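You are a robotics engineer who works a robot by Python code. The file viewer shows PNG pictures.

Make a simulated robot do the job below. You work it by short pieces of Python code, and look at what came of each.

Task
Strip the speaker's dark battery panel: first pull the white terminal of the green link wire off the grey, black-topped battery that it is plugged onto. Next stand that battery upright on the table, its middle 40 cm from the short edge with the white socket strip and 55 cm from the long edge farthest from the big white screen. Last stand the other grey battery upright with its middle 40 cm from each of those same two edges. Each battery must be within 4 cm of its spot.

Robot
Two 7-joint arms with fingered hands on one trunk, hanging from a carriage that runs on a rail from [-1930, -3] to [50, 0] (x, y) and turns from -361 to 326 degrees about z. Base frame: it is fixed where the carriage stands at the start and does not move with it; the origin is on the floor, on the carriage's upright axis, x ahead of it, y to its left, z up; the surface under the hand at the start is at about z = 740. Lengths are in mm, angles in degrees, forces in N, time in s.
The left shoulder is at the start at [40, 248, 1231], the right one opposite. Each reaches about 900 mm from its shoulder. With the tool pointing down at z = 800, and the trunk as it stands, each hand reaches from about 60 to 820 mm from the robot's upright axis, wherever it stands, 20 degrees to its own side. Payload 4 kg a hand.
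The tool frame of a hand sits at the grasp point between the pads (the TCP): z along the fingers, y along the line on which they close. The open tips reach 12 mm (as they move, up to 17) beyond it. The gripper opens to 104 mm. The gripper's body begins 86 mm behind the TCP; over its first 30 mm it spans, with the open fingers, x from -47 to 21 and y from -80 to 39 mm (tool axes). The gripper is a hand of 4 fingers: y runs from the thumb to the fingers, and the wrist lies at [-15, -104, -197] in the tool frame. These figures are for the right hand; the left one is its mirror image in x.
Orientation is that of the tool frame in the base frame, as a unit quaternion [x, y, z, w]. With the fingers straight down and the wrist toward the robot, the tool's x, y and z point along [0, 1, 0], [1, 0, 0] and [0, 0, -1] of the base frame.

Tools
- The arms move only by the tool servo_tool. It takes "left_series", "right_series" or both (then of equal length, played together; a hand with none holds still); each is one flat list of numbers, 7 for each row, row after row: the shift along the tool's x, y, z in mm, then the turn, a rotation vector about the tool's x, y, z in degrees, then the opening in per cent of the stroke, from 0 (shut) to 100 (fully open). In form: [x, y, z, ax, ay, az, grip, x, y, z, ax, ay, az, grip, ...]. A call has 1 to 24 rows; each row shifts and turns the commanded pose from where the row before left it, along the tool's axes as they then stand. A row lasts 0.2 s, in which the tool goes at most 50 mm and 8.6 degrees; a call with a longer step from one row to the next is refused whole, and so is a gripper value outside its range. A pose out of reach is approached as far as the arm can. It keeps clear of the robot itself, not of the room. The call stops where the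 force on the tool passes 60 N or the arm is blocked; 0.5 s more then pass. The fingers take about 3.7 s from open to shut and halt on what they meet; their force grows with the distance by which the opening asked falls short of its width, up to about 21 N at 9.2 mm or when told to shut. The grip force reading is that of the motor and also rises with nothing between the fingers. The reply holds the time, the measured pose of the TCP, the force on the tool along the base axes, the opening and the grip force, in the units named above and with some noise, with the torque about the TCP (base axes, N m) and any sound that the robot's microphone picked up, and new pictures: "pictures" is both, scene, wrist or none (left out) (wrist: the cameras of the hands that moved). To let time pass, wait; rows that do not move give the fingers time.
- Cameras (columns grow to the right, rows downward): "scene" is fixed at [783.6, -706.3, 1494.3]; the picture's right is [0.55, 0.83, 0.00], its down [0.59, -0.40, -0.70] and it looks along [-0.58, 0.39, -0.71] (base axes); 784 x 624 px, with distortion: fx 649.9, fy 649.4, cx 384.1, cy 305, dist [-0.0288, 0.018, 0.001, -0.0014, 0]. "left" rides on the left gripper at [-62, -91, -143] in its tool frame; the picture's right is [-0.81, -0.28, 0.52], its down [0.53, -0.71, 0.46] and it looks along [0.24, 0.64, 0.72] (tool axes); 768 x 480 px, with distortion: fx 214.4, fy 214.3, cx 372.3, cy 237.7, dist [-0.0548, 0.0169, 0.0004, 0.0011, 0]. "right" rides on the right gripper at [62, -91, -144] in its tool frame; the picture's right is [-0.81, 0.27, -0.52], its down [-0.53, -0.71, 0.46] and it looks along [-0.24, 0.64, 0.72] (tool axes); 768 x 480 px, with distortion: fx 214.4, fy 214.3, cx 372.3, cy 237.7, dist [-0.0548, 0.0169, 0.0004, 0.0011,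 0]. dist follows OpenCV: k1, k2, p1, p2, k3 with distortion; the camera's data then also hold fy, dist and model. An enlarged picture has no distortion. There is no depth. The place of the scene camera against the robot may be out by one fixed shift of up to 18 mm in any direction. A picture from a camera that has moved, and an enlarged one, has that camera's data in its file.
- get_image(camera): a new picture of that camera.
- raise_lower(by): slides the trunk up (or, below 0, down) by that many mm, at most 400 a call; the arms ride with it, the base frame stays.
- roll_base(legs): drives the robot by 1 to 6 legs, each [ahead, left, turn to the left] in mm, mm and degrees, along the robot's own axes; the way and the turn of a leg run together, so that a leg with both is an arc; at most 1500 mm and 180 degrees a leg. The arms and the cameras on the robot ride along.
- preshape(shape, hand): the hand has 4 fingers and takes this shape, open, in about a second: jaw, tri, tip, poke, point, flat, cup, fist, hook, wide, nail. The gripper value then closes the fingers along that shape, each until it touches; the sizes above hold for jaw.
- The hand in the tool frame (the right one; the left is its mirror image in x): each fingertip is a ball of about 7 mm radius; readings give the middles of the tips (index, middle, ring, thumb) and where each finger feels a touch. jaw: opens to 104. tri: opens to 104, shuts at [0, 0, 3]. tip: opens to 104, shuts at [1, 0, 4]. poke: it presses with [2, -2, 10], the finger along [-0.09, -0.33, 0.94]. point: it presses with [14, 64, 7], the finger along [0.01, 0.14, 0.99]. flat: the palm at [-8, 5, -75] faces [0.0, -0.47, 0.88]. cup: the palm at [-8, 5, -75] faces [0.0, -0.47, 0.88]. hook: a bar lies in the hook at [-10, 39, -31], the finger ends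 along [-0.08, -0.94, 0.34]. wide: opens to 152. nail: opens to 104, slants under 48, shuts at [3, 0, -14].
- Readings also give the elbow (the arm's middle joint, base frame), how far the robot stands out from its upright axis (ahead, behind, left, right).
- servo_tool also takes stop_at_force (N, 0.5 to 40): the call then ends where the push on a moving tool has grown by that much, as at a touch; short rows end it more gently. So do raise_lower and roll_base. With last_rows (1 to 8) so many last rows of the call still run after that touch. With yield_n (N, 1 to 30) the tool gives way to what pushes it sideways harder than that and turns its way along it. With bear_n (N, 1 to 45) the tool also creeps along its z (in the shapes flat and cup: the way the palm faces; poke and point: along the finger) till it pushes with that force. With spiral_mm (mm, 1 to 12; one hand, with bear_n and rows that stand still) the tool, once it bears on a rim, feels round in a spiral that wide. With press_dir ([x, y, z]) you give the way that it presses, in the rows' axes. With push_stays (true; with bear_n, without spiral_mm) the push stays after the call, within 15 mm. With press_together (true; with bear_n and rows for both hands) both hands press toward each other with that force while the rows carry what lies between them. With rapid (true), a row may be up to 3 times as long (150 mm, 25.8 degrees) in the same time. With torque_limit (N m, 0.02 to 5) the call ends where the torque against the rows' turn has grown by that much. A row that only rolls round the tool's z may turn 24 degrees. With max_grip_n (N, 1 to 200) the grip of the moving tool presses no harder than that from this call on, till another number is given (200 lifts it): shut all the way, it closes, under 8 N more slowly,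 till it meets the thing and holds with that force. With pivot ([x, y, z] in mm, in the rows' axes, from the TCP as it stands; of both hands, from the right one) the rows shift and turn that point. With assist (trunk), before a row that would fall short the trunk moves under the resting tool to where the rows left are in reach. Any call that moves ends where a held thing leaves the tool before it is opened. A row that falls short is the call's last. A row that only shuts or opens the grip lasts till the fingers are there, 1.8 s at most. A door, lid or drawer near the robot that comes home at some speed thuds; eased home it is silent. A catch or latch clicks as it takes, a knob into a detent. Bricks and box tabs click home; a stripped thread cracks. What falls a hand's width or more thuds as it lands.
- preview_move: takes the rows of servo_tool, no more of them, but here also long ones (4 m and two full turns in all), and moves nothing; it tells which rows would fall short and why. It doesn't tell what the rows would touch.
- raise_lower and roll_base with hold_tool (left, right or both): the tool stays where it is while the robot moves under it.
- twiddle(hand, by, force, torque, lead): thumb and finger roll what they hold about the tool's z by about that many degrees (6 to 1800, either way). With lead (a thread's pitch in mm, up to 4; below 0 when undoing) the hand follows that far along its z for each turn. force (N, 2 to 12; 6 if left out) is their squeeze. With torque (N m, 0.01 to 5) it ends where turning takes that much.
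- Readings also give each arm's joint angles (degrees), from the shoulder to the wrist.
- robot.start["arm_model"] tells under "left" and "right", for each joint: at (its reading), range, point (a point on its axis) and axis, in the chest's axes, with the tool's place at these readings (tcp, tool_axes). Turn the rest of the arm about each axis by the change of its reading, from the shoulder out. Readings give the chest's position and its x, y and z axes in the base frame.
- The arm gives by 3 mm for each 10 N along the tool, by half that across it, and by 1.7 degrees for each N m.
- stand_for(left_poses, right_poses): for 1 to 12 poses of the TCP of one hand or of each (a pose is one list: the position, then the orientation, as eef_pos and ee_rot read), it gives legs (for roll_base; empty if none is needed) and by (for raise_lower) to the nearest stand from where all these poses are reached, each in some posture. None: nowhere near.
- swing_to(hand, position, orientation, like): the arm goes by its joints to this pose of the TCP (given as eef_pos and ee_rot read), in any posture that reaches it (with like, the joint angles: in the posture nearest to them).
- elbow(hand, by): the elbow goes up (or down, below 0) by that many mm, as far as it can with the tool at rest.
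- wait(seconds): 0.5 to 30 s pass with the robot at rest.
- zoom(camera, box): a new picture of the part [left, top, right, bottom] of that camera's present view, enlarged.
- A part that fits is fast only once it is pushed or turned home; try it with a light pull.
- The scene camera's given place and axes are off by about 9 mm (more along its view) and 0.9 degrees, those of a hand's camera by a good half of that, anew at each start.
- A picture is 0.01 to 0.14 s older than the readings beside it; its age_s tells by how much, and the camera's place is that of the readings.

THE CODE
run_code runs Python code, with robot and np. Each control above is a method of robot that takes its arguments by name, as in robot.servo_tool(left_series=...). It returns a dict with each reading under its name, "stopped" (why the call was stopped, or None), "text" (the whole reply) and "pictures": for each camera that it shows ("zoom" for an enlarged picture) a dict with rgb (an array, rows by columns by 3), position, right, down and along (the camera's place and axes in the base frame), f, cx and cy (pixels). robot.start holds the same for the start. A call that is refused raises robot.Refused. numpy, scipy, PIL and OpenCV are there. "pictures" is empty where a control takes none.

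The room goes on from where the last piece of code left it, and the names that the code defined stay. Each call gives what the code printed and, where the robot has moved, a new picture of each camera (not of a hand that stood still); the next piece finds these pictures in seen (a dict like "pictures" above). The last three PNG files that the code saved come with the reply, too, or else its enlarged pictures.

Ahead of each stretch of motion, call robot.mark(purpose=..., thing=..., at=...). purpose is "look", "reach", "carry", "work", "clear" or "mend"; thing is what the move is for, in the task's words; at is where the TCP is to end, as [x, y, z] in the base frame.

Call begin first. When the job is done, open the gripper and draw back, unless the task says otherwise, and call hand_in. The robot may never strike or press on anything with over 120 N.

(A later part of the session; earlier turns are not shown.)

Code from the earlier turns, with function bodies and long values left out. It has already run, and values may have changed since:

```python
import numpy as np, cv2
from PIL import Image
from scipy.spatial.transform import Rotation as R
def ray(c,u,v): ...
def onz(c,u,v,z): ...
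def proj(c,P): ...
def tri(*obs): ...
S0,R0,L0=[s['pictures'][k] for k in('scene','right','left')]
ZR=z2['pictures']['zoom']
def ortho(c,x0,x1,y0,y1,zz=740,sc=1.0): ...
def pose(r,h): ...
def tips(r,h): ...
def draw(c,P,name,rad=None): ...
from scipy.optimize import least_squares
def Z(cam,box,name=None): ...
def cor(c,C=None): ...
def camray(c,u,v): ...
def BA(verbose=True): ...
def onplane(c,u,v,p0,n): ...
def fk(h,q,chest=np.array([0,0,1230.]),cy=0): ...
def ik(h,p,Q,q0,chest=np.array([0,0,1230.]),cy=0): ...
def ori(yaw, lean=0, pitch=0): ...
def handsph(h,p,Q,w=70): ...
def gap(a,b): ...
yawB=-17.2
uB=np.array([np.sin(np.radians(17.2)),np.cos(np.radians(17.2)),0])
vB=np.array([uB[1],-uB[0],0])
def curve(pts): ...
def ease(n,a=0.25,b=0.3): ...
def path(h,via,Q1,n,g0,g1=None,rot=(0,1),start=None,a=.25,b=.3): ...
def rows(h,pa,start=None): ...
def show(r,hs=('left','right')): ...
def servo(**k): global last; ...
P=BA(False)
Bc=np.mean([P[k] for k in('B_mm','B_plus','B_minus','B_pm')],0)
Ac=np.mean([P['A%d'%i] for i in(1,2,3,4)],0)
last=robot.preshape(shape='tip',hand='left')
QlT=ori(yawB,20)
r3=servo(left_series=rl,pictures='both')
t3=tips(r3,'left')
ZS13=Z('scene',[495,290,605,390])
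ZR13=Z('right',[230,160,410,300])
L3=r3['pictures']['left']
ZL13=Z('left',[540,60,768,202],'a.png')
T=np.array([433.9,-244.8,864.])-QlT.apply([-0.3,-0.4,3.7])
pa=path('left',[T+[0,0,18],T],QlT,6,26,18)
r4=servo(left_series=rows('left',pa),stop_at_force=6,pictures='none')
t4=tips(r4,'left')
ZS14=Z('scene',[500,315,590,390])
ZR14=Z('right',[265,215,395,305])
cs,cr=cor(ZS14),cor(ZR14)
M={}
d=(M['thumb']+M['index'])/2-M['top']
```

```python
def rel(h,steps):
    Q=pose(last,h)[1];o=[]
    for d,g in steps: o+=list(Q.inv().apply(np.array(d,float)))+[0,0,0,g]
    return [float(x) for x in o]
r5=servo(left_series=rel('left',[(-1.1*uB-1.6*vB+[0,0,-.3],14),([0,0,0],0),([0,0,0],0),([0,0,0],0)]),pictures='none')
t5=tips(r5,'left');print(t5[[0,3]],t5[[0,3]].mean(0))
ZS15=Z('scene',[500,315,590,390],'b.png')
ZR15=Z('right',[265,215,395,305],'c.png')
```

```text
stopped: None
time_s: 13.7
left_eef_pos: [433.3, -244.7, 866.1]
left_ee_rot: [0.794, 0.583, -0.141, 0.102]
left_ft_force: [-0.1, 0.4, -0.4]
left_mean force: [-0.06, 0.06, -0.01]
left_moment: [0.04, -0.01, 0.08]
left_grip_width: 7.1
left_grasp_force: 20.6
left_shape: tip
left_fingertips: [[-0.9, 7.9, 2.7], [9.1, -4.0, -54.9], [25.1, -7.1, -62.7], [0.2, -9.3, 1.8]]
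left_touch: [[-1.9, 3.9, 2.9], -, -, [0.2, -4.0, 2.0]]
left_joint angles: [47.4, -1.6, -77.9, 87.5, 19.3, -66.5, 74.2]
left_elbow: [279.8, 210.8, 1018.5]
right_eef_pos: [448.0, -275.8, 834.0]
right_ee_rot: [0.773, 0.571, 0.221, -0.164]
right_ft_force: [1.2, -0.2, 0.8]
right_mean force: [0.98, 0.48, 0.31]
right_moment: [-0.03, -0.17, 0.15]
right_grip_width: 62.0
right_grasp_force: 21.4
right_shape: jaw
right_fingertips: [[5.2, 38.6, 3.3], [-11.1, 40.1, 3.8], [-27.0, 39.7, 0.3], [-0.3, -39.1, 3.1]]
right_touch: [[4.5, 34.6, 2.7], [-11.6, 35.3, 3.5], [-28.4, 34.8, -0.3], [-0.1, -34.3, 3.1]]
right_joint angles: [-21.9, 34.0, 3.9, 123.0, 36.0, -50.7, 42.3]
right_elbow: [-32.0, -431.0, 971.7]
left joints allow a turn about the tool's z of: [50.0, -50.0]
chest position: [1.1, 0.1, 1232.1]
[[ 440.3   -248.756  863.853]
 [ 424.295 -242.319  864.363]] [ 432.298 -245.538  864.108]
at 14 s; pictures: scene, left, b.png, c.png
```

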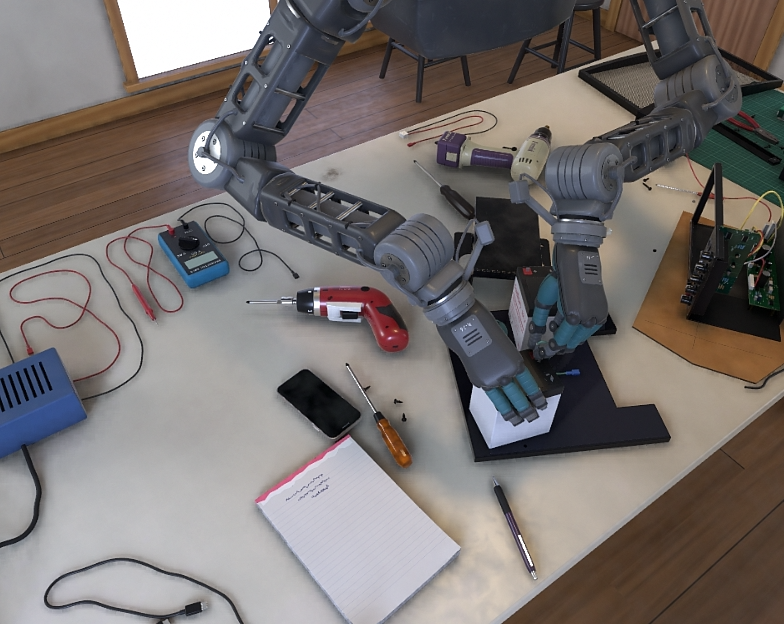

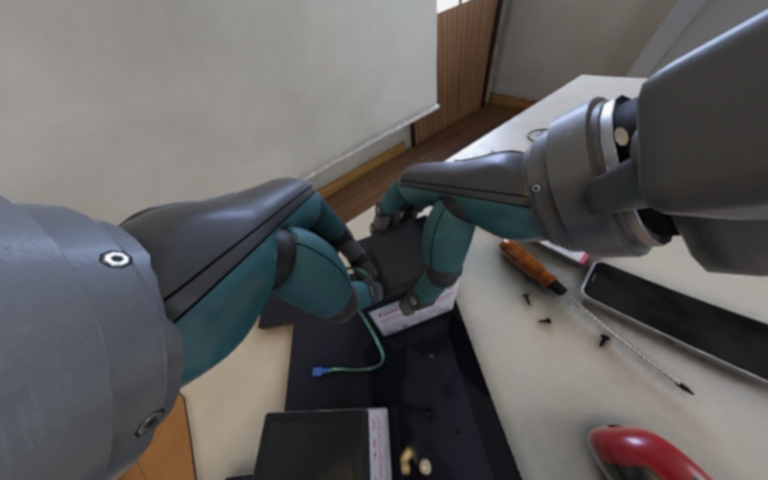

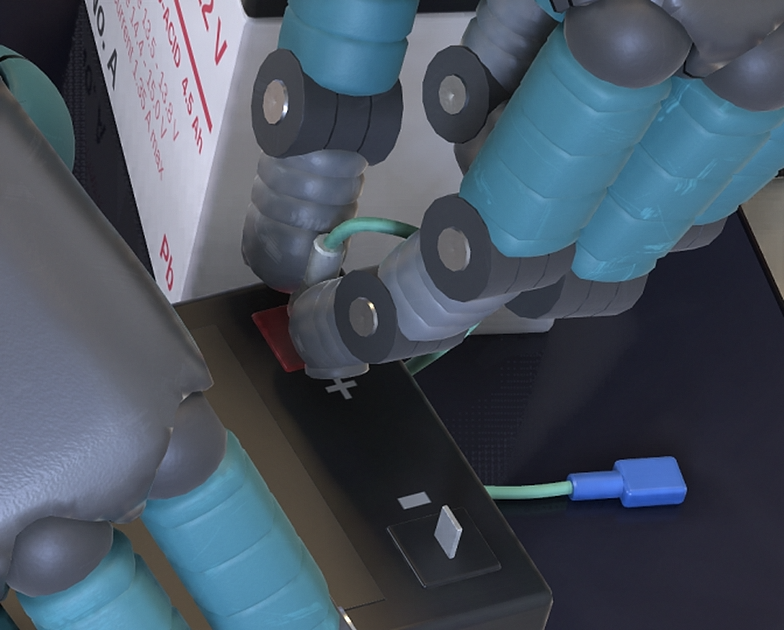

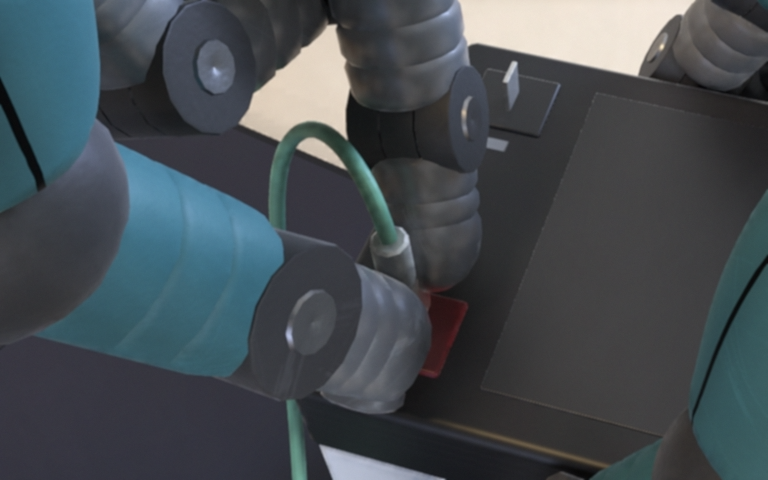

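```python
p5=pose(last,'left')[0]
robot.mark(purpose='work',thing='white terminal of the green link wire',at=[float(x) for x in (p5+[0,0,26]).round()])
r6=servo(left_series=rel('left',[([0,0,dz],0) for dz in(1.5,2,2,2.5,2.5,3,3,3.5,3.5,2.5)]),stop_at_force=38,pictures='none')
ZS16=Z('scene',[495,295,605,390],'b.png')
ZR16=Z('right',[235,190,415,360],'c.png')
```

```text
stopped: None
time_s: 16.2
left_eef_pos: [433.5, -243.7, 892.8]
left_ee_rot: [0.794, 0.583, -0.141, 0.102]
left_ft_force: [0.1, -0.1, 1.0]
left_moment: [-0.01, 0.0, -0.02]
left_grip_width: 6.6
left_grasp_force: 20.8
left_shape: tip
left_fingertips: [[-2.6, 7.5, 3.6], [8.2, -1.7, -58.0], [24.7, -3.9, -65.1], [1.2, -7.8, 1.3]]
left_touch: [[-0.7, 3.8, 3.0], -, -, [-0.3, -4.3, 2.6]]
left_joint angles: [51.0, -1.4, -78.1, 89.7, 22.4, -68.9, 75.5]
left_elbow: [293.4, 209.1, 1034.7]
right_eef_pos: [447.7, -275.7, 833.9]
right_ee_rot: [0.774, 0.57, 0.221, -0.164]
right_ft_force: [0.7, 0.4, 0.7]
right_moment: [-0.03, -0.1, 0.05]
right_grip_width: 62.1
right_grasp_force: 21.7
right_shape: jaw
right_fingertips: [[5.2, 38.6, 3.3], [-11.1, 40.1, 3.8], [-27.0, 39.7, 0.3], [-0.3, -39.1, 3.1]]
right_touch: [[6.3, 35.0, 2.6], [-11.3, 35.1, 4.4], [-27.6, 35.2, 0.3], [0.1, -34.3, 2.5]]
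right_joint angles: [-21.9, 33.9, 3.9, 123.1, 35.8, -50.7, 42.5]
right_elbow: [-30.4, -433.1, 970.5]
left joints allow a turn about the tool's z of: [60.0, -50.0]
chest position: [0.9, 0.1, 1232.1]
heard: pop
at 16 s; pictures: scene, left, b.png, c.png
```

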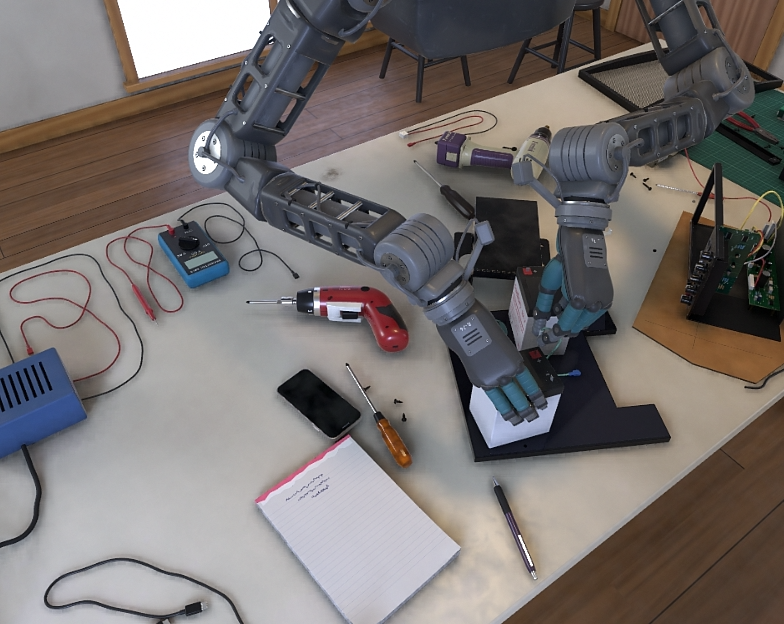

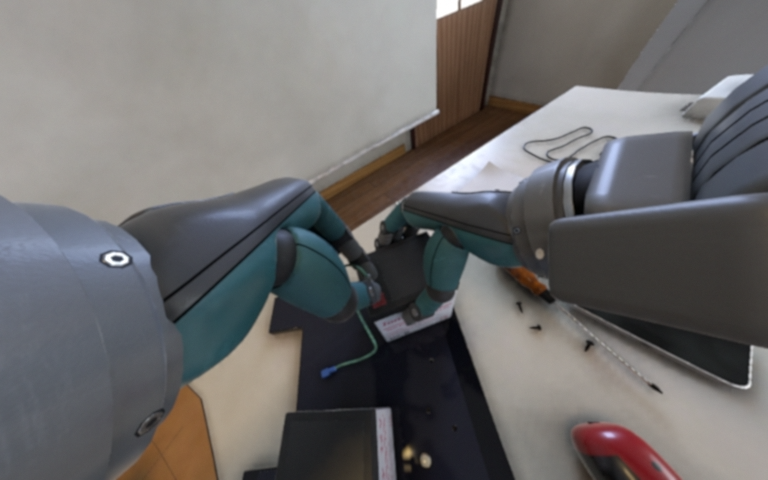

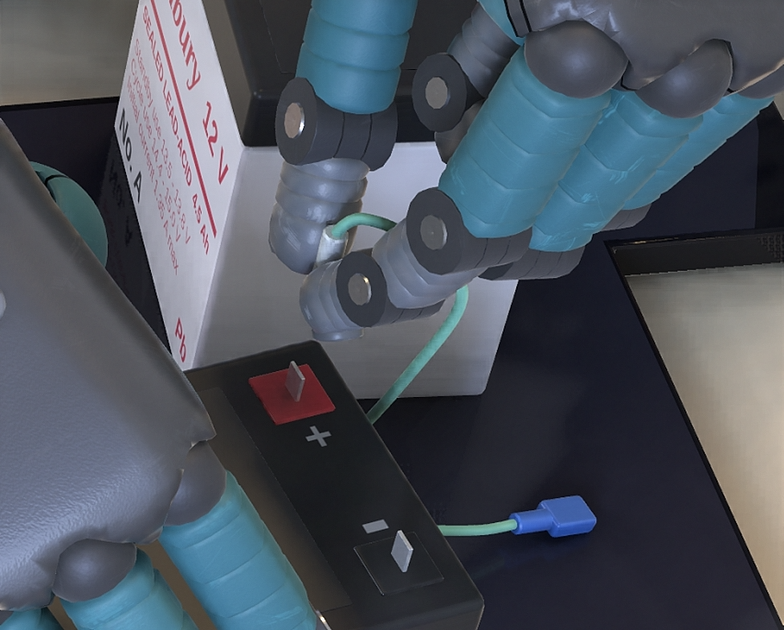

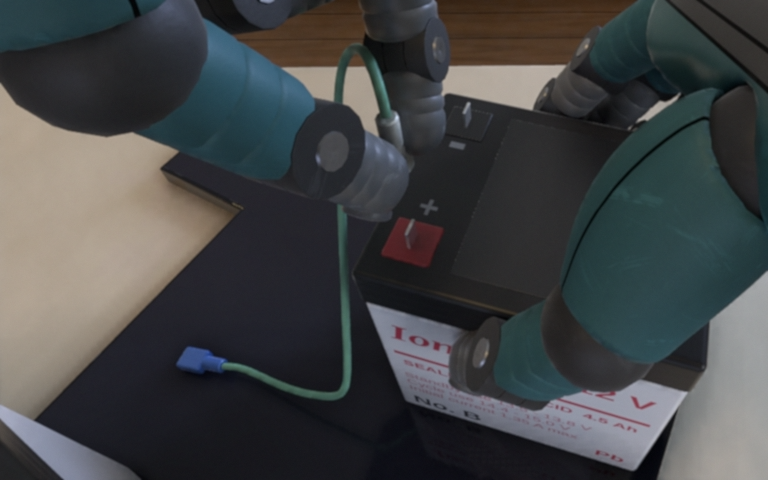

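```python
def boxgap(sp,c,yaw,half):
    q=R.from_euler('z',-yaw,degrees=True).apply(sp[0]-c);d=np.linalg.norm(np.maximum(np.abs(q)-half,0),axis=1)-sp[1];return round(float(d.min()),1),int(d.argmin())
HB=np.array([35,45,55.])
print('amp frame top',onz(cor(S0),717,162,883),onz(cor(S0),740,245,883),onz(cor(S0),772,192,900))
W=np.array([516,-200,768.])
pa=path('left',[[470,-200,895],W+[-5,0,70],W+[0,0,8]],QlT,11,0)
q=np.array(last['left_joint angles'])
for p_,Q_,g in pa:
    sp=handsph('left',p_,Q_,8);q,e=ik('left',p_,Q_,q)
    print(p_.round(),boxgap(sp,Bc-[0,0,47],yawB,HB),boxgap(sp,Ac-[0,0,47],58,HB),gap(sp,handsph('right',*pose(last,'right'))),fk('left',q)[2][3].round())
rl=rows('left',pa);print(robot.preview_move(left_series=rl)['text'])
```

```text
amp frame top [309.754 301.519 883.   ] [465.756 135.418 883.   ] [424.751 271.33  900.   ]
[ 436. -241.  893.] (15.5, 1) (68.9, 11) (np.float64(34.7), (3, 11)) [ 296.  213. 1032.]
[ 444. -232.  893.] (17.9, 1) (69.6, 11) (np.float64(44.1), (18, 18)) [ 298.  221. 1032.]
[ 458. -218.  890.] (22.7, 0) (69.6, 11) (np.float64(53.9), (18, 18)) [ 299.  232. 1033.]
[ 475. -205.  882.] (28.0, 0) (67.3, 11) (np.float64(63.3), (18, 18)) [ 300.  241. 1034.]
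[ 490. -200.  868.] (31.7, 0) (63.7, 11) (np.float64(63.5), (0, 0)) [ 300.  242. 1033.]
[ 501. -200.  848.] (35.0, 0) (61.5, 11) (np.float64(59.8), (0, 0)) [ 297.  238. 1030.]
[ 508. -200.  828.] (38.4, 0) (61.8, 11) (np.float64(61.2), (0, 0)) [ 294.  233. 1027.]
[ 512. -200.  806.] (41.1, 0) (60.1, 16) (np.float64(67.8), (0, 0)) [ 290.  228. 1022.]
[ 515. -200.  789.] (42.5, 0) (48.9, 16) (np.float64(75.8), (0, 0)) [ 287.  223. 1019.]
[ 516. -200.  779.] (43.1, 0) (42.7, 16) (np.float64(80.8), (10, 0)) [ 285.  220. 1017.]
[ 516. -200.  776.] (43.3, 0) (40.8, 16) (np.float64(82.1), (10, 0)) [ 284.  219. 1016.]
left rows 11 max step 22.1 0.0
every row is in reach
left fingertips at the last pose, as now bent (base frame): [[523.0, -205.0, 774.0], [522.0, -172.0, 827.0], [525.0, -155.0, 829.0], [508.0, -197.0, 774.0]]
at 16 s; pictures: scene
```

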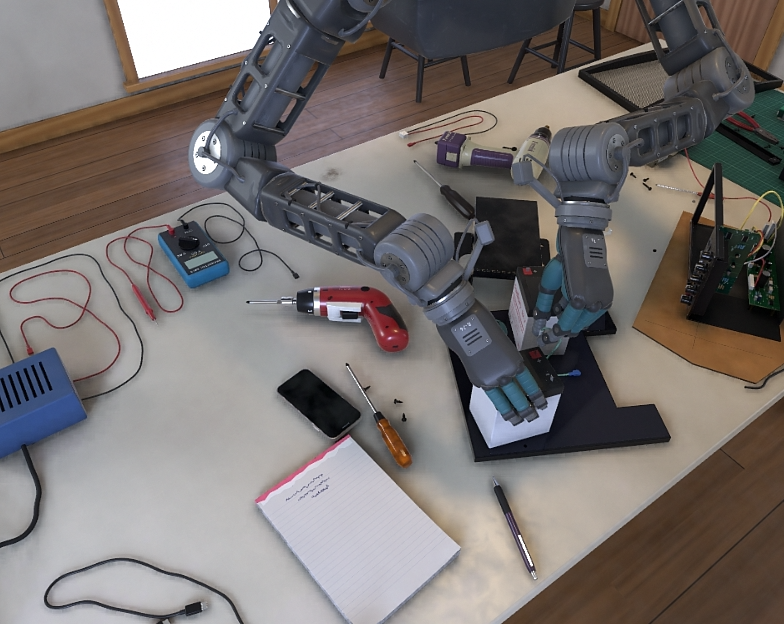

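```python
W=np.array([512,-198,768.])
pa=path('left',[[468,-198,895],W+[-3,0,70],W],QlT,11,0,b=.45)
robot.mark(purpose='carry',thing='white terminal of the green link wire',at=[float(x) for x in W])
r7=servo(left_series=rows('left',pa),pictures='none')
ZS17=Z('scene',[520,320,680,450],'b.png')
ZR17=Z('right',[170,200,370,370],'c.png')
```

```text
left rows 11 max step 25.7 0.0
stopped: None
time_s: 18.7
left_eef_pos: [511.5, -198.3, 767.9]
left_ee_rot: [0.793, 0.585, -0.136, 0.103]
left_ft_force: [-0.2, -1.0, -0.3]
left_moment: [-0.03, -0.02, -0.02]
left_grip_width: 7.3
left_grasp_force: 20.9
left_shape: tip
left_fingertips: [[-0.7, 8.0, 2.7], [9.6, -3.6, -58.2], [24.7, -3.9, -65.1], [-0.9, -7.6, 2.5]]
left_touch: [[-1.6, 3.6, 2.6], -, -, [-0.5, -3.2, 2.1]]
left_joint angles: [46.2, 0.7, -78.6, 69.7, 22.3, -47.3, 66.8]
left_elbow: [278.5, 222.0, 1010.7]
right_eef_pos: [447.7, -275.7, 833.9]
right_ee_rot: [0.774, 0.57, 0.221, -0.164]
right_ft_force: [0.1, 1.0, 0.2]
right_moment: [0.0, -0.14, 0.03]
right_grip_width: 62.1
right_grasp_force: 20.8
right_shape: jaw
right_fingertips: [[5.2, 38.6, 3.3], [-11.1, 40.1, 3.8], [-27.0, 39.7, 0.3], [-0.3, -39.1, 3.1]]
right_touch: [[6.7, 35.2, 3.4], [-10.3, 34.3, 4.1], [-26.9, 35.1, -0.5], [0.2, -33.7, 3.1]]
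right_joint angles: [-21.9, 33.9, 3.9, 123.2, 35.8, -50.8, 42.5]
right_elbow: [-33.1, -432.5, 970.2]
left joints allow a turn about the tool's z of: [30.0, -50.0]
chest position: [-0.4, 0.1, 1230.2]
at 19 s; pictures: scene, left, b.png, c.png
```

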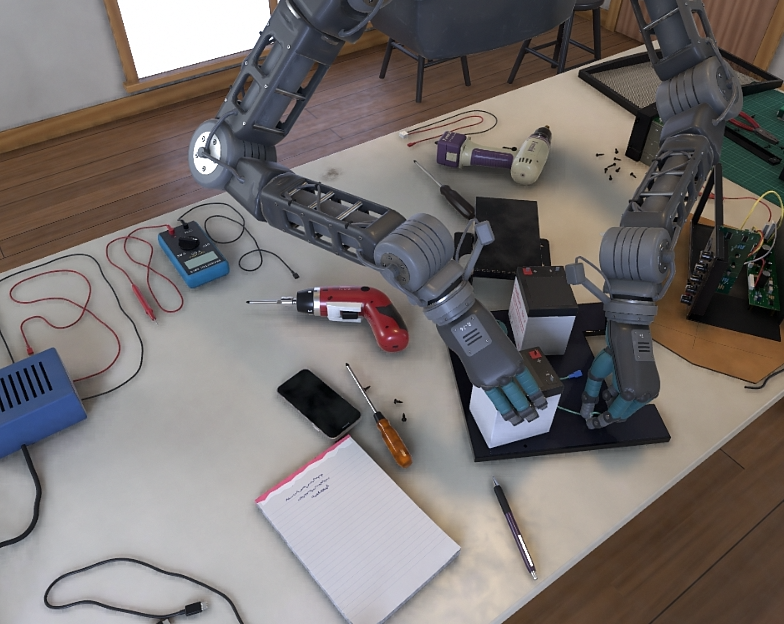

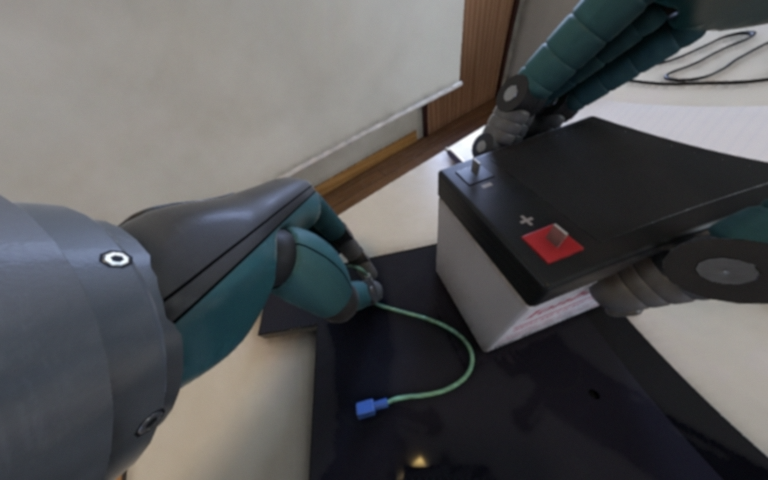

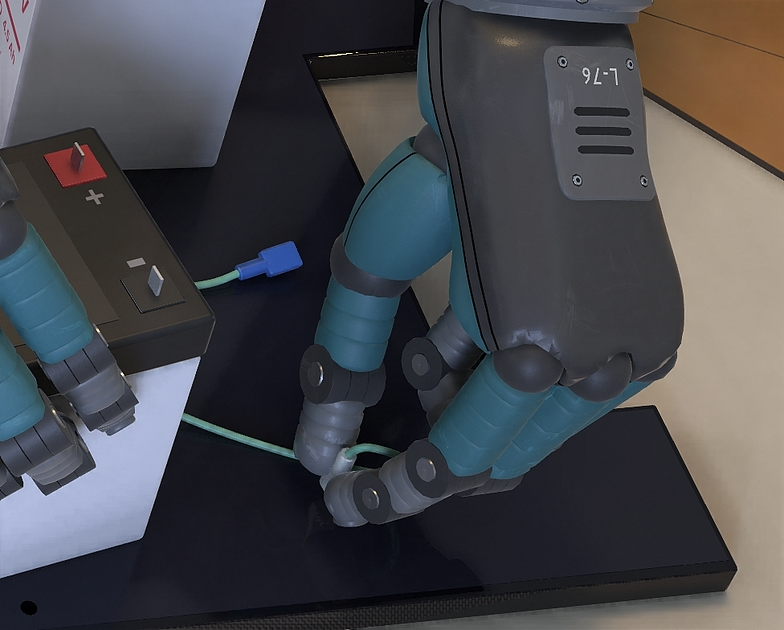

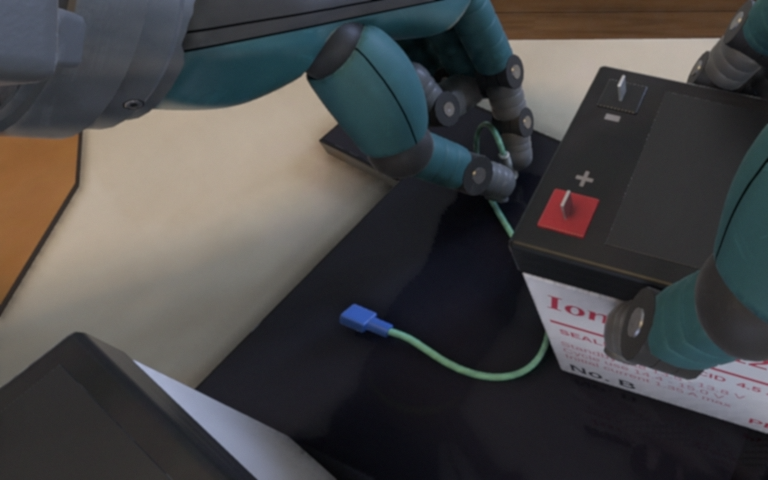

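```python
park=np.array([495,-20,985.])
robot.mark(purpose='clear',thing='white terminal of the green link wire',at=[float(x) for x in park])
r8=servo(left_series=[0,0,0,0,0,0,36],pictures='none')
ZS17=Z('scene',[540,360,660,450],'b.png')
ZR17=Z('right',[240,205,340,285],'c.png')
```

```text
stopped: None
time_s: 20.5
left_eef_pos: [511.7, -198.2, 768.2]
left_ee_rot: [0.793, 0.585, -0.136, 0.103]
left_ft_force: [0.7, -0.5, -0.6]
left_mean force: [-0.08, 0.1, -0.08]
left_moment: [-0.01, 0.01, -0.02]
left_grip_width: 37.1
left_grasp_force: 0.0
left_shape: tip
left_fingertips: [[-0.5, 25.5, 3.9], [9.2, -3.7, -47.8], [25.6, -6.8, -56.0], [0.3, -26.2, 2.9]]
left_joint angles: [46.2, 0.7, -78.5, 69.7, 22.2, -47.3, 66.9]
left_elbow: [277.9, 221.5, 1010.0]
right_eef_pos: [447.7, -275.7, 834.0]
right_ee_rot: [0.774, 0.569, 0.222, -0.164]
right_ft_force: [-0.4, 0.6, 0.4]
right_mean force: [-0.02, 1.17, 0.67]
right_moment: [-0.03, -0.13, 0.0]
right_grip_width: 62.2
right_grasp_force: 21.2
right_shape: jaw
right_fingertips: [[5.2, 38.6, 3.3], [-11.1, 40.1, 3.8], [-27.0, 39.7, 0.3], [-0.3, -39.1, 3.1]]
right_touch: [[5.7, 35.4, 3.2], [-11.4, 34.6, 4.0], [-28.4, 35.7, 0.1], [0.9, -34.1, 2.8]]
right_joint angles: [-21.9, 33.9, 3.9, 123.2, 35.8, -50.9, 42.6]
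right_elbow: [-33.1, -432.5, 970.2]
left joints allow a turn about the tool's z of: [30.0, -50.0]
chest position: [-0.4, 0.1, 1230.2]
at 21 s; pictures: scene, left, b.png, c.png
```

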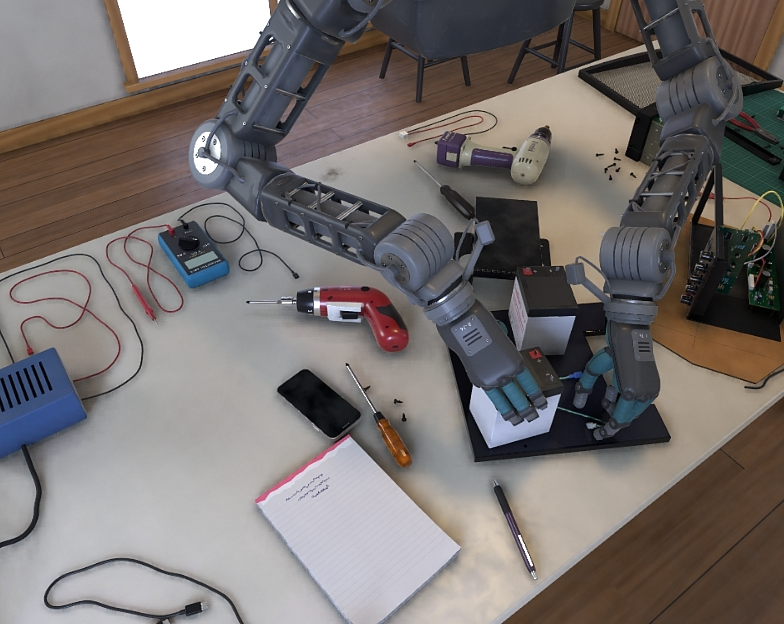

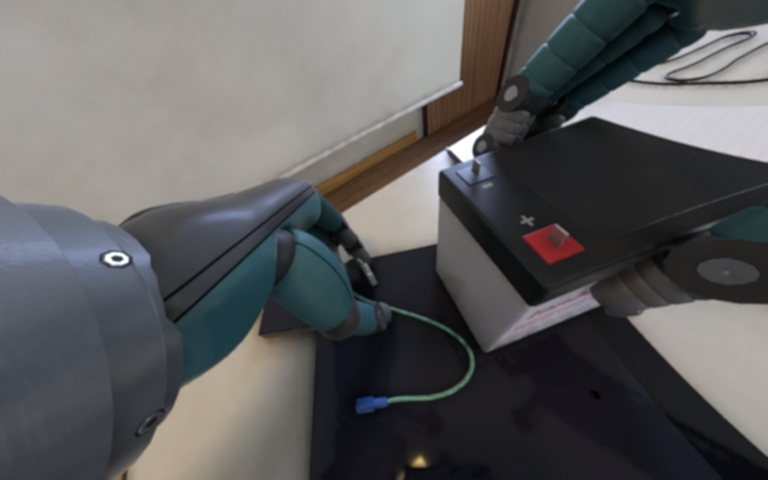

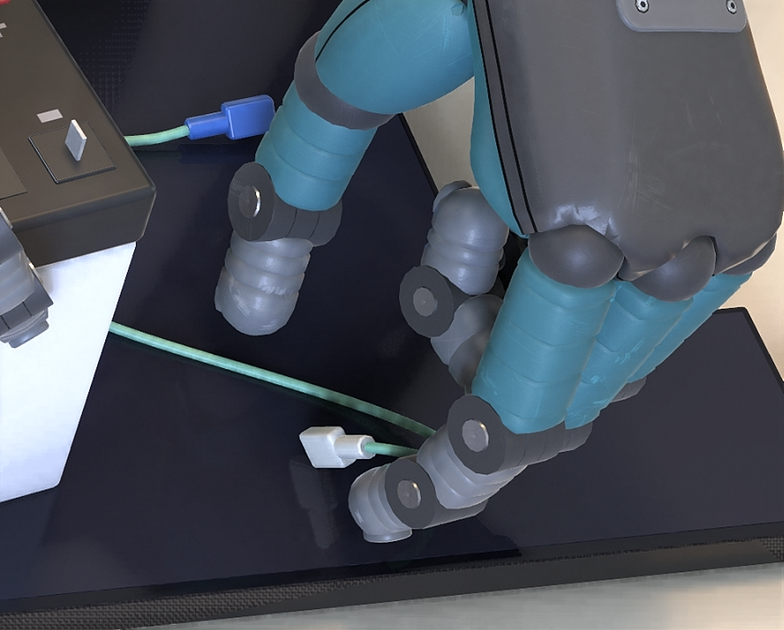

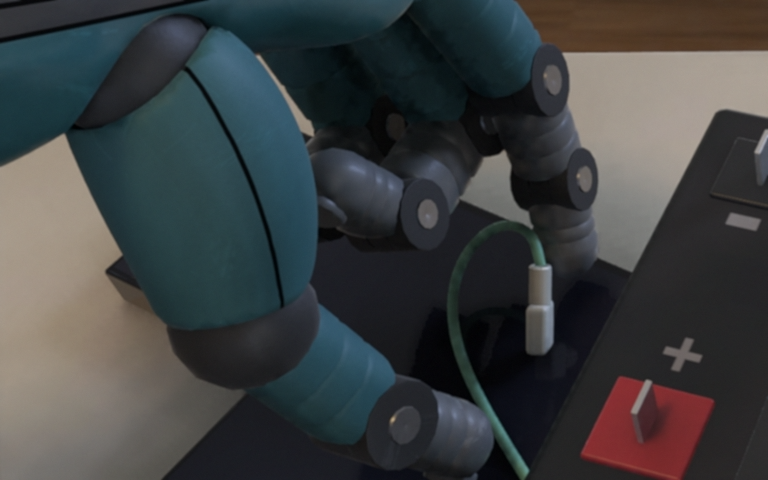

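```python
pa=path('left',[W+[4,8,130],park],QlT,11,36,70)
rl=rows('left',pa);pv=robot.preview_move(left_series=rl)['text'];print(pv)
if pv.startswith('every row'):
    last=robot.servo_tool(left_series=rl,pictures='none');show(last,('left',))
    if last['stopped'] is None:
        pB0,QB0=pose(last,'right')
        ZR18a=Z('right',[270,190,470,370])
        robot.mark(purpose='carry',thing='grey battery that had the link wire',at=[282,-659,824])
        last=robot.servo_tool(right_series=rel('right',[([0,0,dz],0) for dz in(2,4,6,8,8,6)]),pictures='none');show(last,('right',));r9=last
        ZS18=Z('scene',[440,300,640,470],'b.png')
        ZR18=Z('right',[270,190,470,370]);Image.fromarray(np.vstack([ZR18a['rgb'],ZR18['rgb']])).save('c.png')
```

```text
left rows 11 max step 36.9 0.1
every row is in reach
left fingertips at the last pose, as now bent (base frame): [[520.0, -27.0, 980.0], [500.0, 6.0, 1025.0], [502.0, 24.0, 1027.0], [470.0, -11.0, 981.0]]
stopped: None
time_s: 23.5
left_eef_pos: [495.4, -16.7, 985.0]
left_ee_rot: [0.794, 0.582, -0.14, 0.102]
left_ft_force: [-0.4, 0.4, 0.3]
left_moment: [-0.01, 0.0, 0.0]
left_grip_width: 74.1
left_grasp_force: 0.1
left_shape: tip
left_fingertips: [[0.1, 42.9, 3.6], [8.4, -3.9, -47.2], [24.9, -7.7, -55.0], [-0.1, -43.8, 2.5]]
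left_joint angles: [56.1, 34.1, -64.3, 115.0, 46.2, -69.2, 61.7]
left_elbow: [284.5, 406.5, 1083.3]
left joints allow a turn about the tool's z of: [210.0, -120.0]
chest position: [-0.4, 0.2, 1230.6]
stopped: None
time_s: 25.9
right_eef_pos: [447.6, -276.3, 867.7]
right_ee_rot: [0.774, 0.57, 0.221, -0.166]
right_ft_force: [-0.5, 0.6, -15.5]
right_moment: [0.08, 0.0, 0.0]
right_grip_width: 62.0
right_grasp_force: 20.7
right_shape: jaw
right_fingertips: [[5.2, 38.6, 3.3], [-11.1, 40.1, 3.8], [-28.0, 40.4, 1.0], [-0.9, -39.5, 2.8]]
right_touch: [[6.1, 34.8, 3.0], [-10.8, 35.0, 3.7], [-26.8, 34.6, 0.3], [-1.4, -34.9, 2.3]]
right_joint angles: [-20.9, 35.5, 6.3, 126.8, 37.8, -55.4, 44.5]
right_elbow: [-26.4, -440.5, 973.0]
right joints allow a turn about the tool's z of: [70.0, -210.0]
chest position: [-0.4, -0.1, 1230.8]
at 26 s; pictures: scene, right, left, b.png, c.png
```

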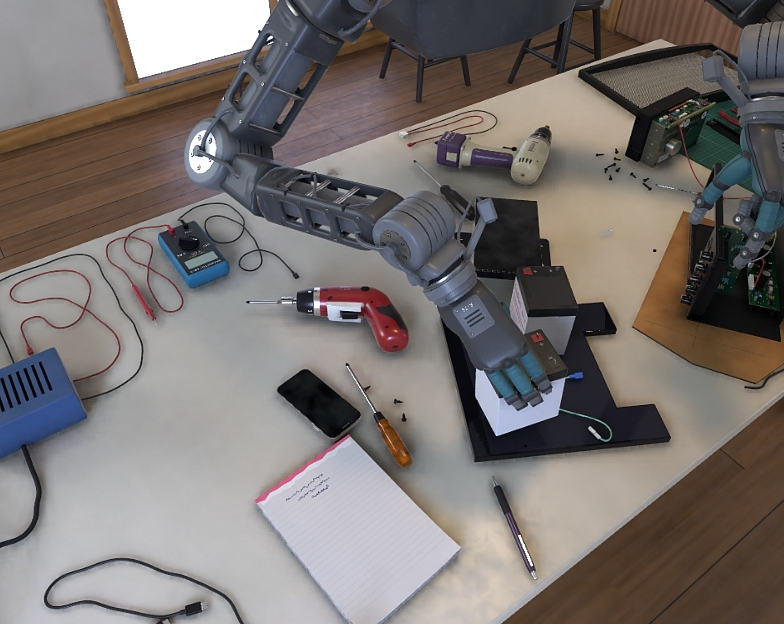

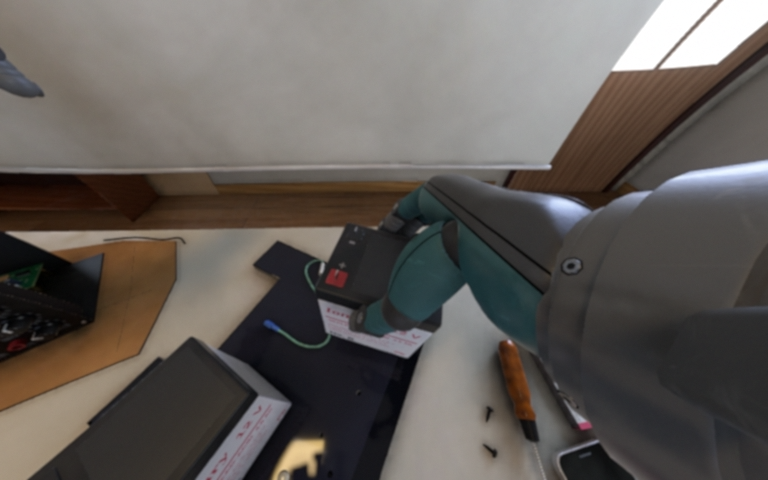

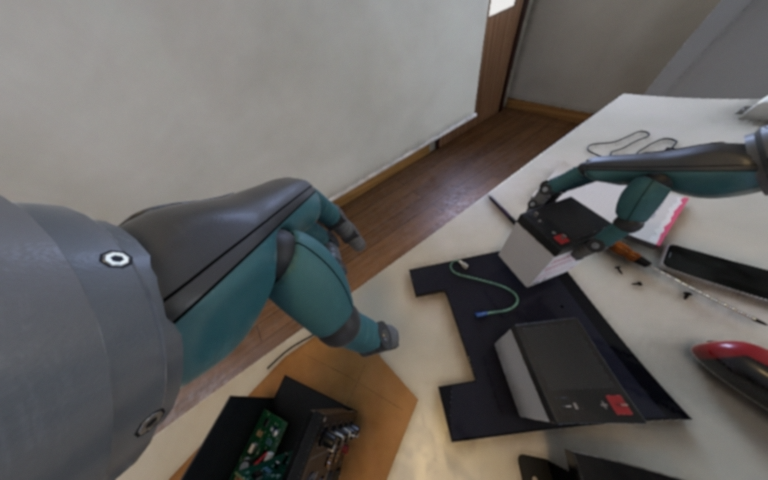

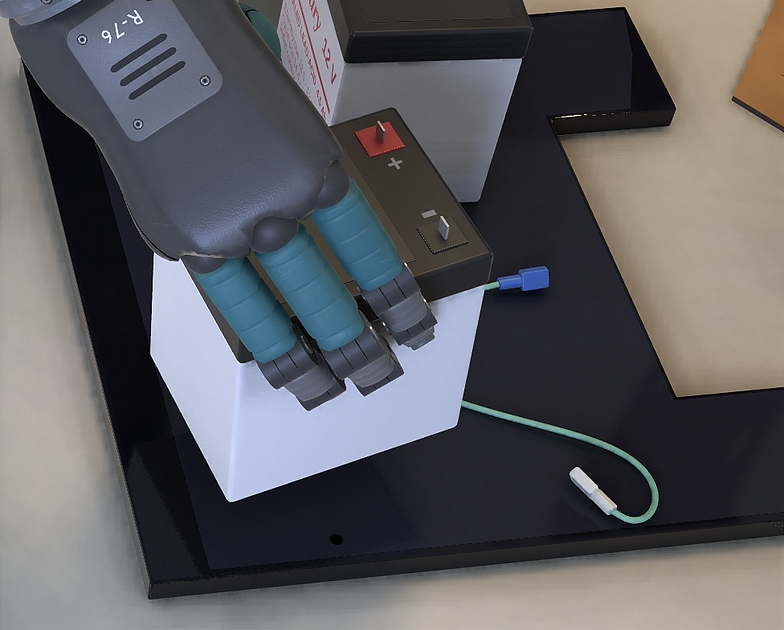

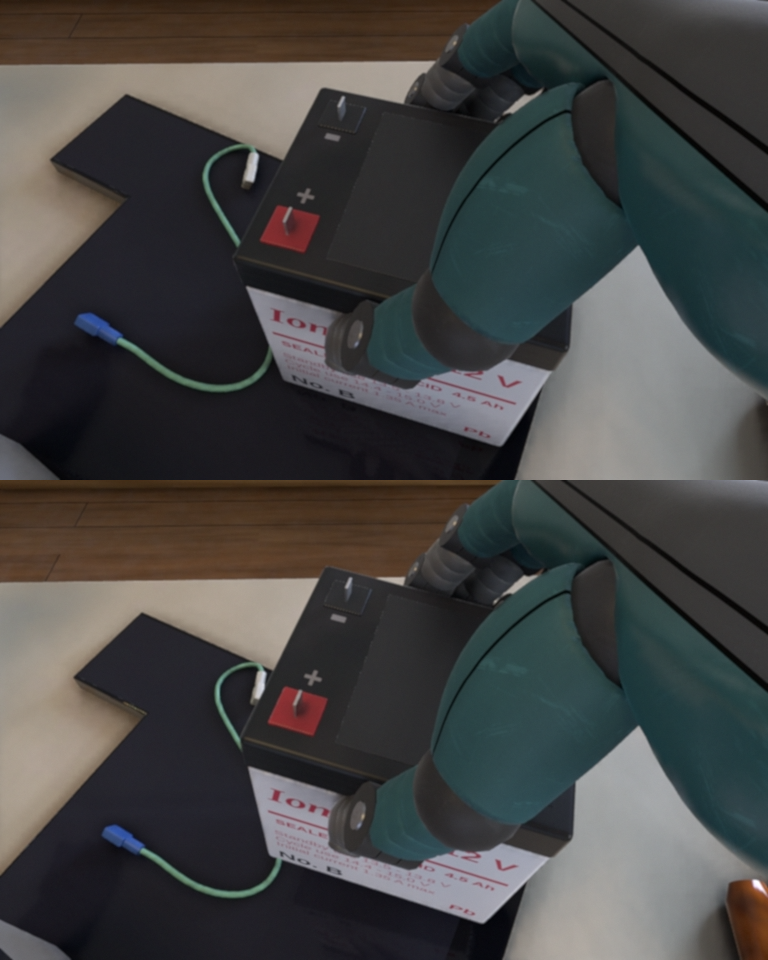

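```python
c0,c1=cor(ZR18a),cor(ZR18)
o0=[(322,88),(235,258),(570,347),(260,243),(305,252),(320,214),(500,446),(283,381)]
o1=[(326,88),(244,258),(574,349),(268,245),(313,254),(327,216),(486,442),(273,380)]
X=np.array([onz(c0,*o,zz) for o,zz in zip(o0,[854,854,854,855.5,855.5,855.5,754.5,754.5])])
Xs=np.array([P['Bb_mm'],P['Bb_pm'],P['B_minus']]);os_=np.array([(150,354),(229,502),(493,250)])
def f(x):
    Tf=lambda X_:R.from_rotvec(np.radians(x[3:])).apply(X_-pB0)+pB0+x[:3]
    return np.r_[(proj(c1,Tf(X))-o1).ravel(),(proj(cor(ZS18),Tf(Xs))-os_).ravel()]
x=least_squares(f,[0,0,30,0,0,0]);print(x.x,x.x[3:]@vB,x.x[3:]@uB,np.abs(x.fun).max());tiltB=x.x[3:]
ZS19=Z('scene',[560,10,720,130],'a.png');ZS20=Z('scene',[0,180,200,340],'b.png');ZL19=Z('left',[580,70,768,190],'c.png')
print(onz(cor(S0),662,39,744))
```

```text
[-0.522 -1.979 32.259  4.47  -0.796  1.549] 4.505375743283224 0.5612597213137629 3.324039482669207
[-268.819  956.006  744.   ]
at 26 s; pictures: a.png, b.png, c.png
```

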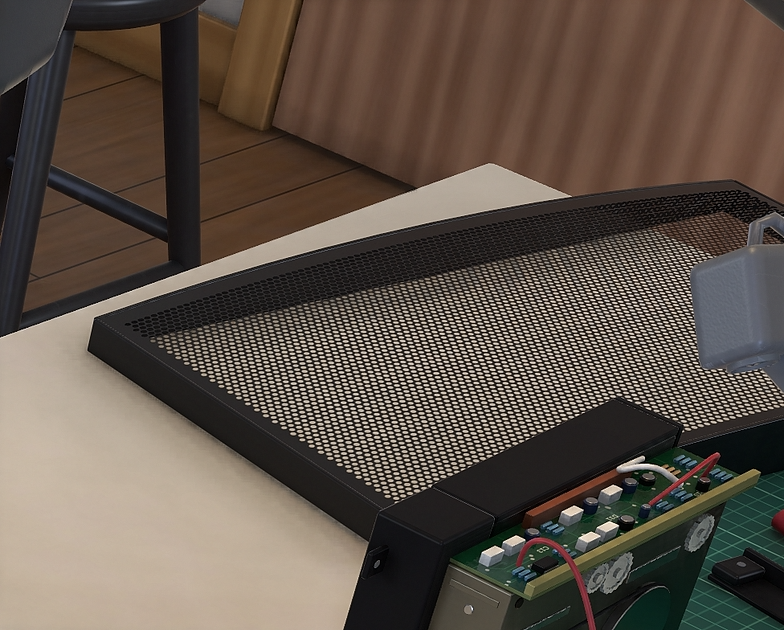

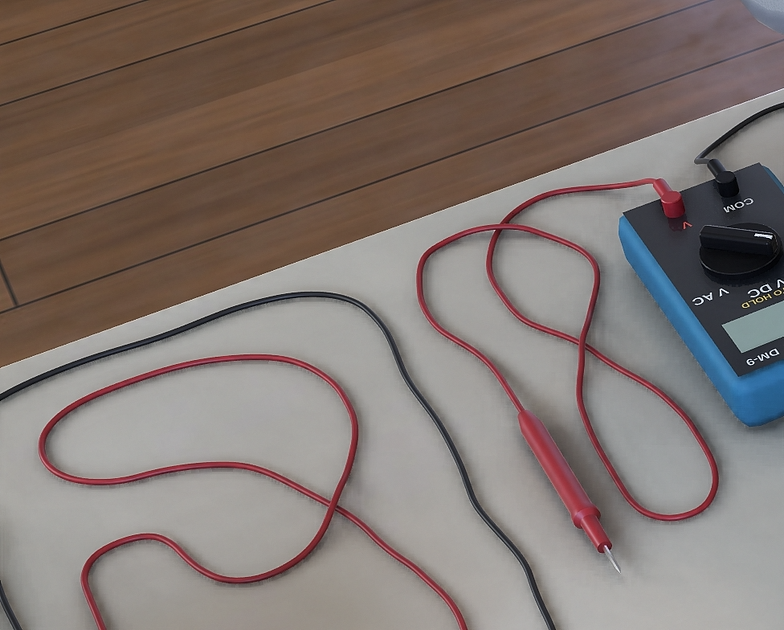

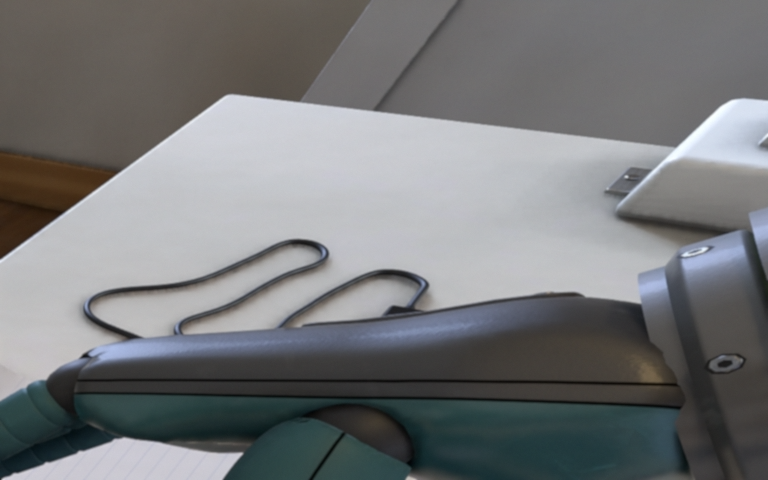

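```python
for zt in(742,744):
    print(zt,[onz(cor(ZS20),*p,zt)[:2].round() for p in[(0,367),(400,225),(783,89)]],onz(cor(ZS19),489,163,zt).round(),[onz(cor(ZL19),*p,zt)[:2].round() for p in[(228,94),(660,145)]],[onz(cor(ZR),*p,zt)[:2].round() for p in[(367,125),(377,280)]])
dyaw=-10
QputB=R.from_euler('z',dyaw,degrees=True)*R.from_rotvec(np.radians([-tiltB[0],-tiltB[1],0])*0.9)*pose(last,'right')[1]
spotB=np.array([280,-661.]);spotA=np.array([130,-661.])
offB=R.from_euler('z',dyaw,degrees=True).apply(uB*5.5)
endB=np.r_[spotB+offB[:2],824+14]
p9=pose(last,'right')[0]
pa=path('right',[p9+[-15,-40,30],endB+[10,25,60],endB],QputB,20,0,rot=(0,.85),a=.25,b=.4)
rr=rows('right',pa);print(np.array([p[0] for p in pa]).round());print(robot.preview_move(right_series=rr)['text'])
```

```text
742 [array([-277., -786.]), array([-276., -611.]), array([-276., -421.])] [-276.  957.  742.] [array([  631., -1061.]), array([  408., -1062.])] [array([  635., -1070.]), array([  426., -1066.])]
744 [array([-274., -786.]), array([-273., -611.]), array([-273., -421.])] [-273.  952.  744.] [array([  629., -1056.]), array([  408., -1056.])] [array([  633., -1067.]), array([  425., -1063.])]
right rows 20 max step 32.3 0.9
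[[ 447. -279.  869.]
 [ 444. -287.  874.]
 [ 438. -301.  880.]
 [ 429. -321.  886.]
 [ 418. -347.  890.]
 [ 405. -377.  894.]
 [ 392. -406.  896.]
 [ 379. -436.  897.]
 [ 366. -465.  898.]
 [ 353. -495.  898.]
 [ 340. -524.  896.]
 [ 327. -554.  893.]
 [ 315. -581.  888.]
 [ 305. -604.  881.]
 [ 297. -623.  872.]
 [ 290. -637.  863.]
 [ 286. -647.  853.]
 [ 284. -653.  845.]
 [ 283. -655.  840.]
 [ 283. -656.  838.]]
every row is in reach
right fingertips at the last pose, as now bent (base frame): [[319.0, -669.0, 837.0], [314.0, -682.0, 830.0], [306.0, -696.0, 824.0], [247.0, -638.0, 835.0]]
at 26 s; pictures: scene
```

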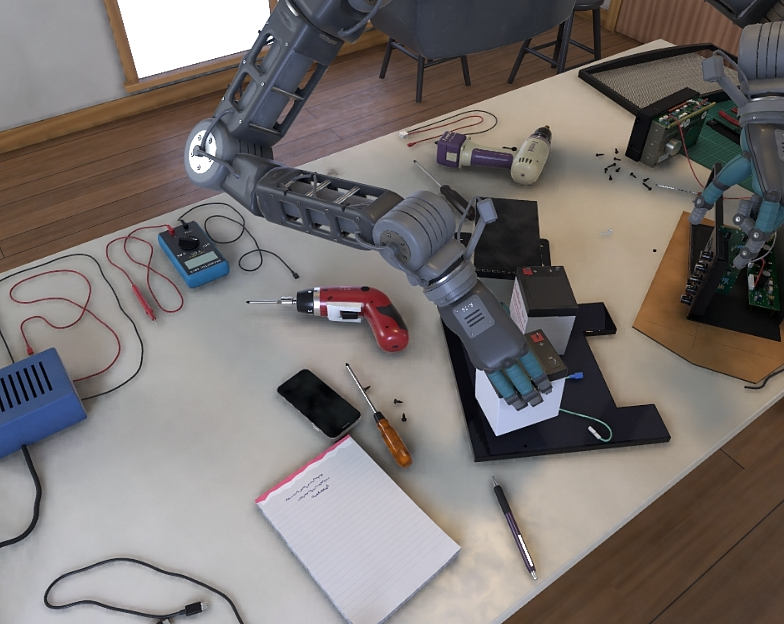

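```python
robot.mark(purpose='carry',thing='grey battery that had the link wire',at=[283,-656,824])
last=robot.servo_tool(right_series=rr,pictures='both');show(last,('right',));r10=last
ZS21=Z('scene',[110,340,330,540],'b.png')
ZR21=Z('right',[270,190,470,370],'c.png')
```

```text
stopped: None
time_s: 31.0
right_eef_pos: [281.7, -657.1, 838.1]
right_ee_rot: [0.828, 0.505, 0.208, -0.126]
right_ft_force: [0.7, -0.1, -14.3]
right_moment: [0.09, -0.04, 0.02]
right_grip_width: 62.0
right_grasp_force: 21.1
right_shape: jaw
right_fingertips: [[5.2, 38.6, 3.3], [-11.1, 40.1, 3.8], [-28.0, 40.4, 1.0], [-0.4, -37.7, 3.1]]
right_touch: [[6.3, 35.2, 2.6], [-11.9, 34.9, 4.5], [-27.0, 34.4, 0.4], [0.6, -34.3, 1.7]]
right_joint angles: [-42.4, 36.5, 53.7, 90.6, 89.7, -57.7, -14.5]
right_elbow: [-112.4, -459.5, 1039.3]
right joints allow a turn about the tool's z of: [200.0, -100.0]
chest position: [-0.3, 0.4, 1230.9]
at 31 s; pictures: scene, right, b.png, c.png
```

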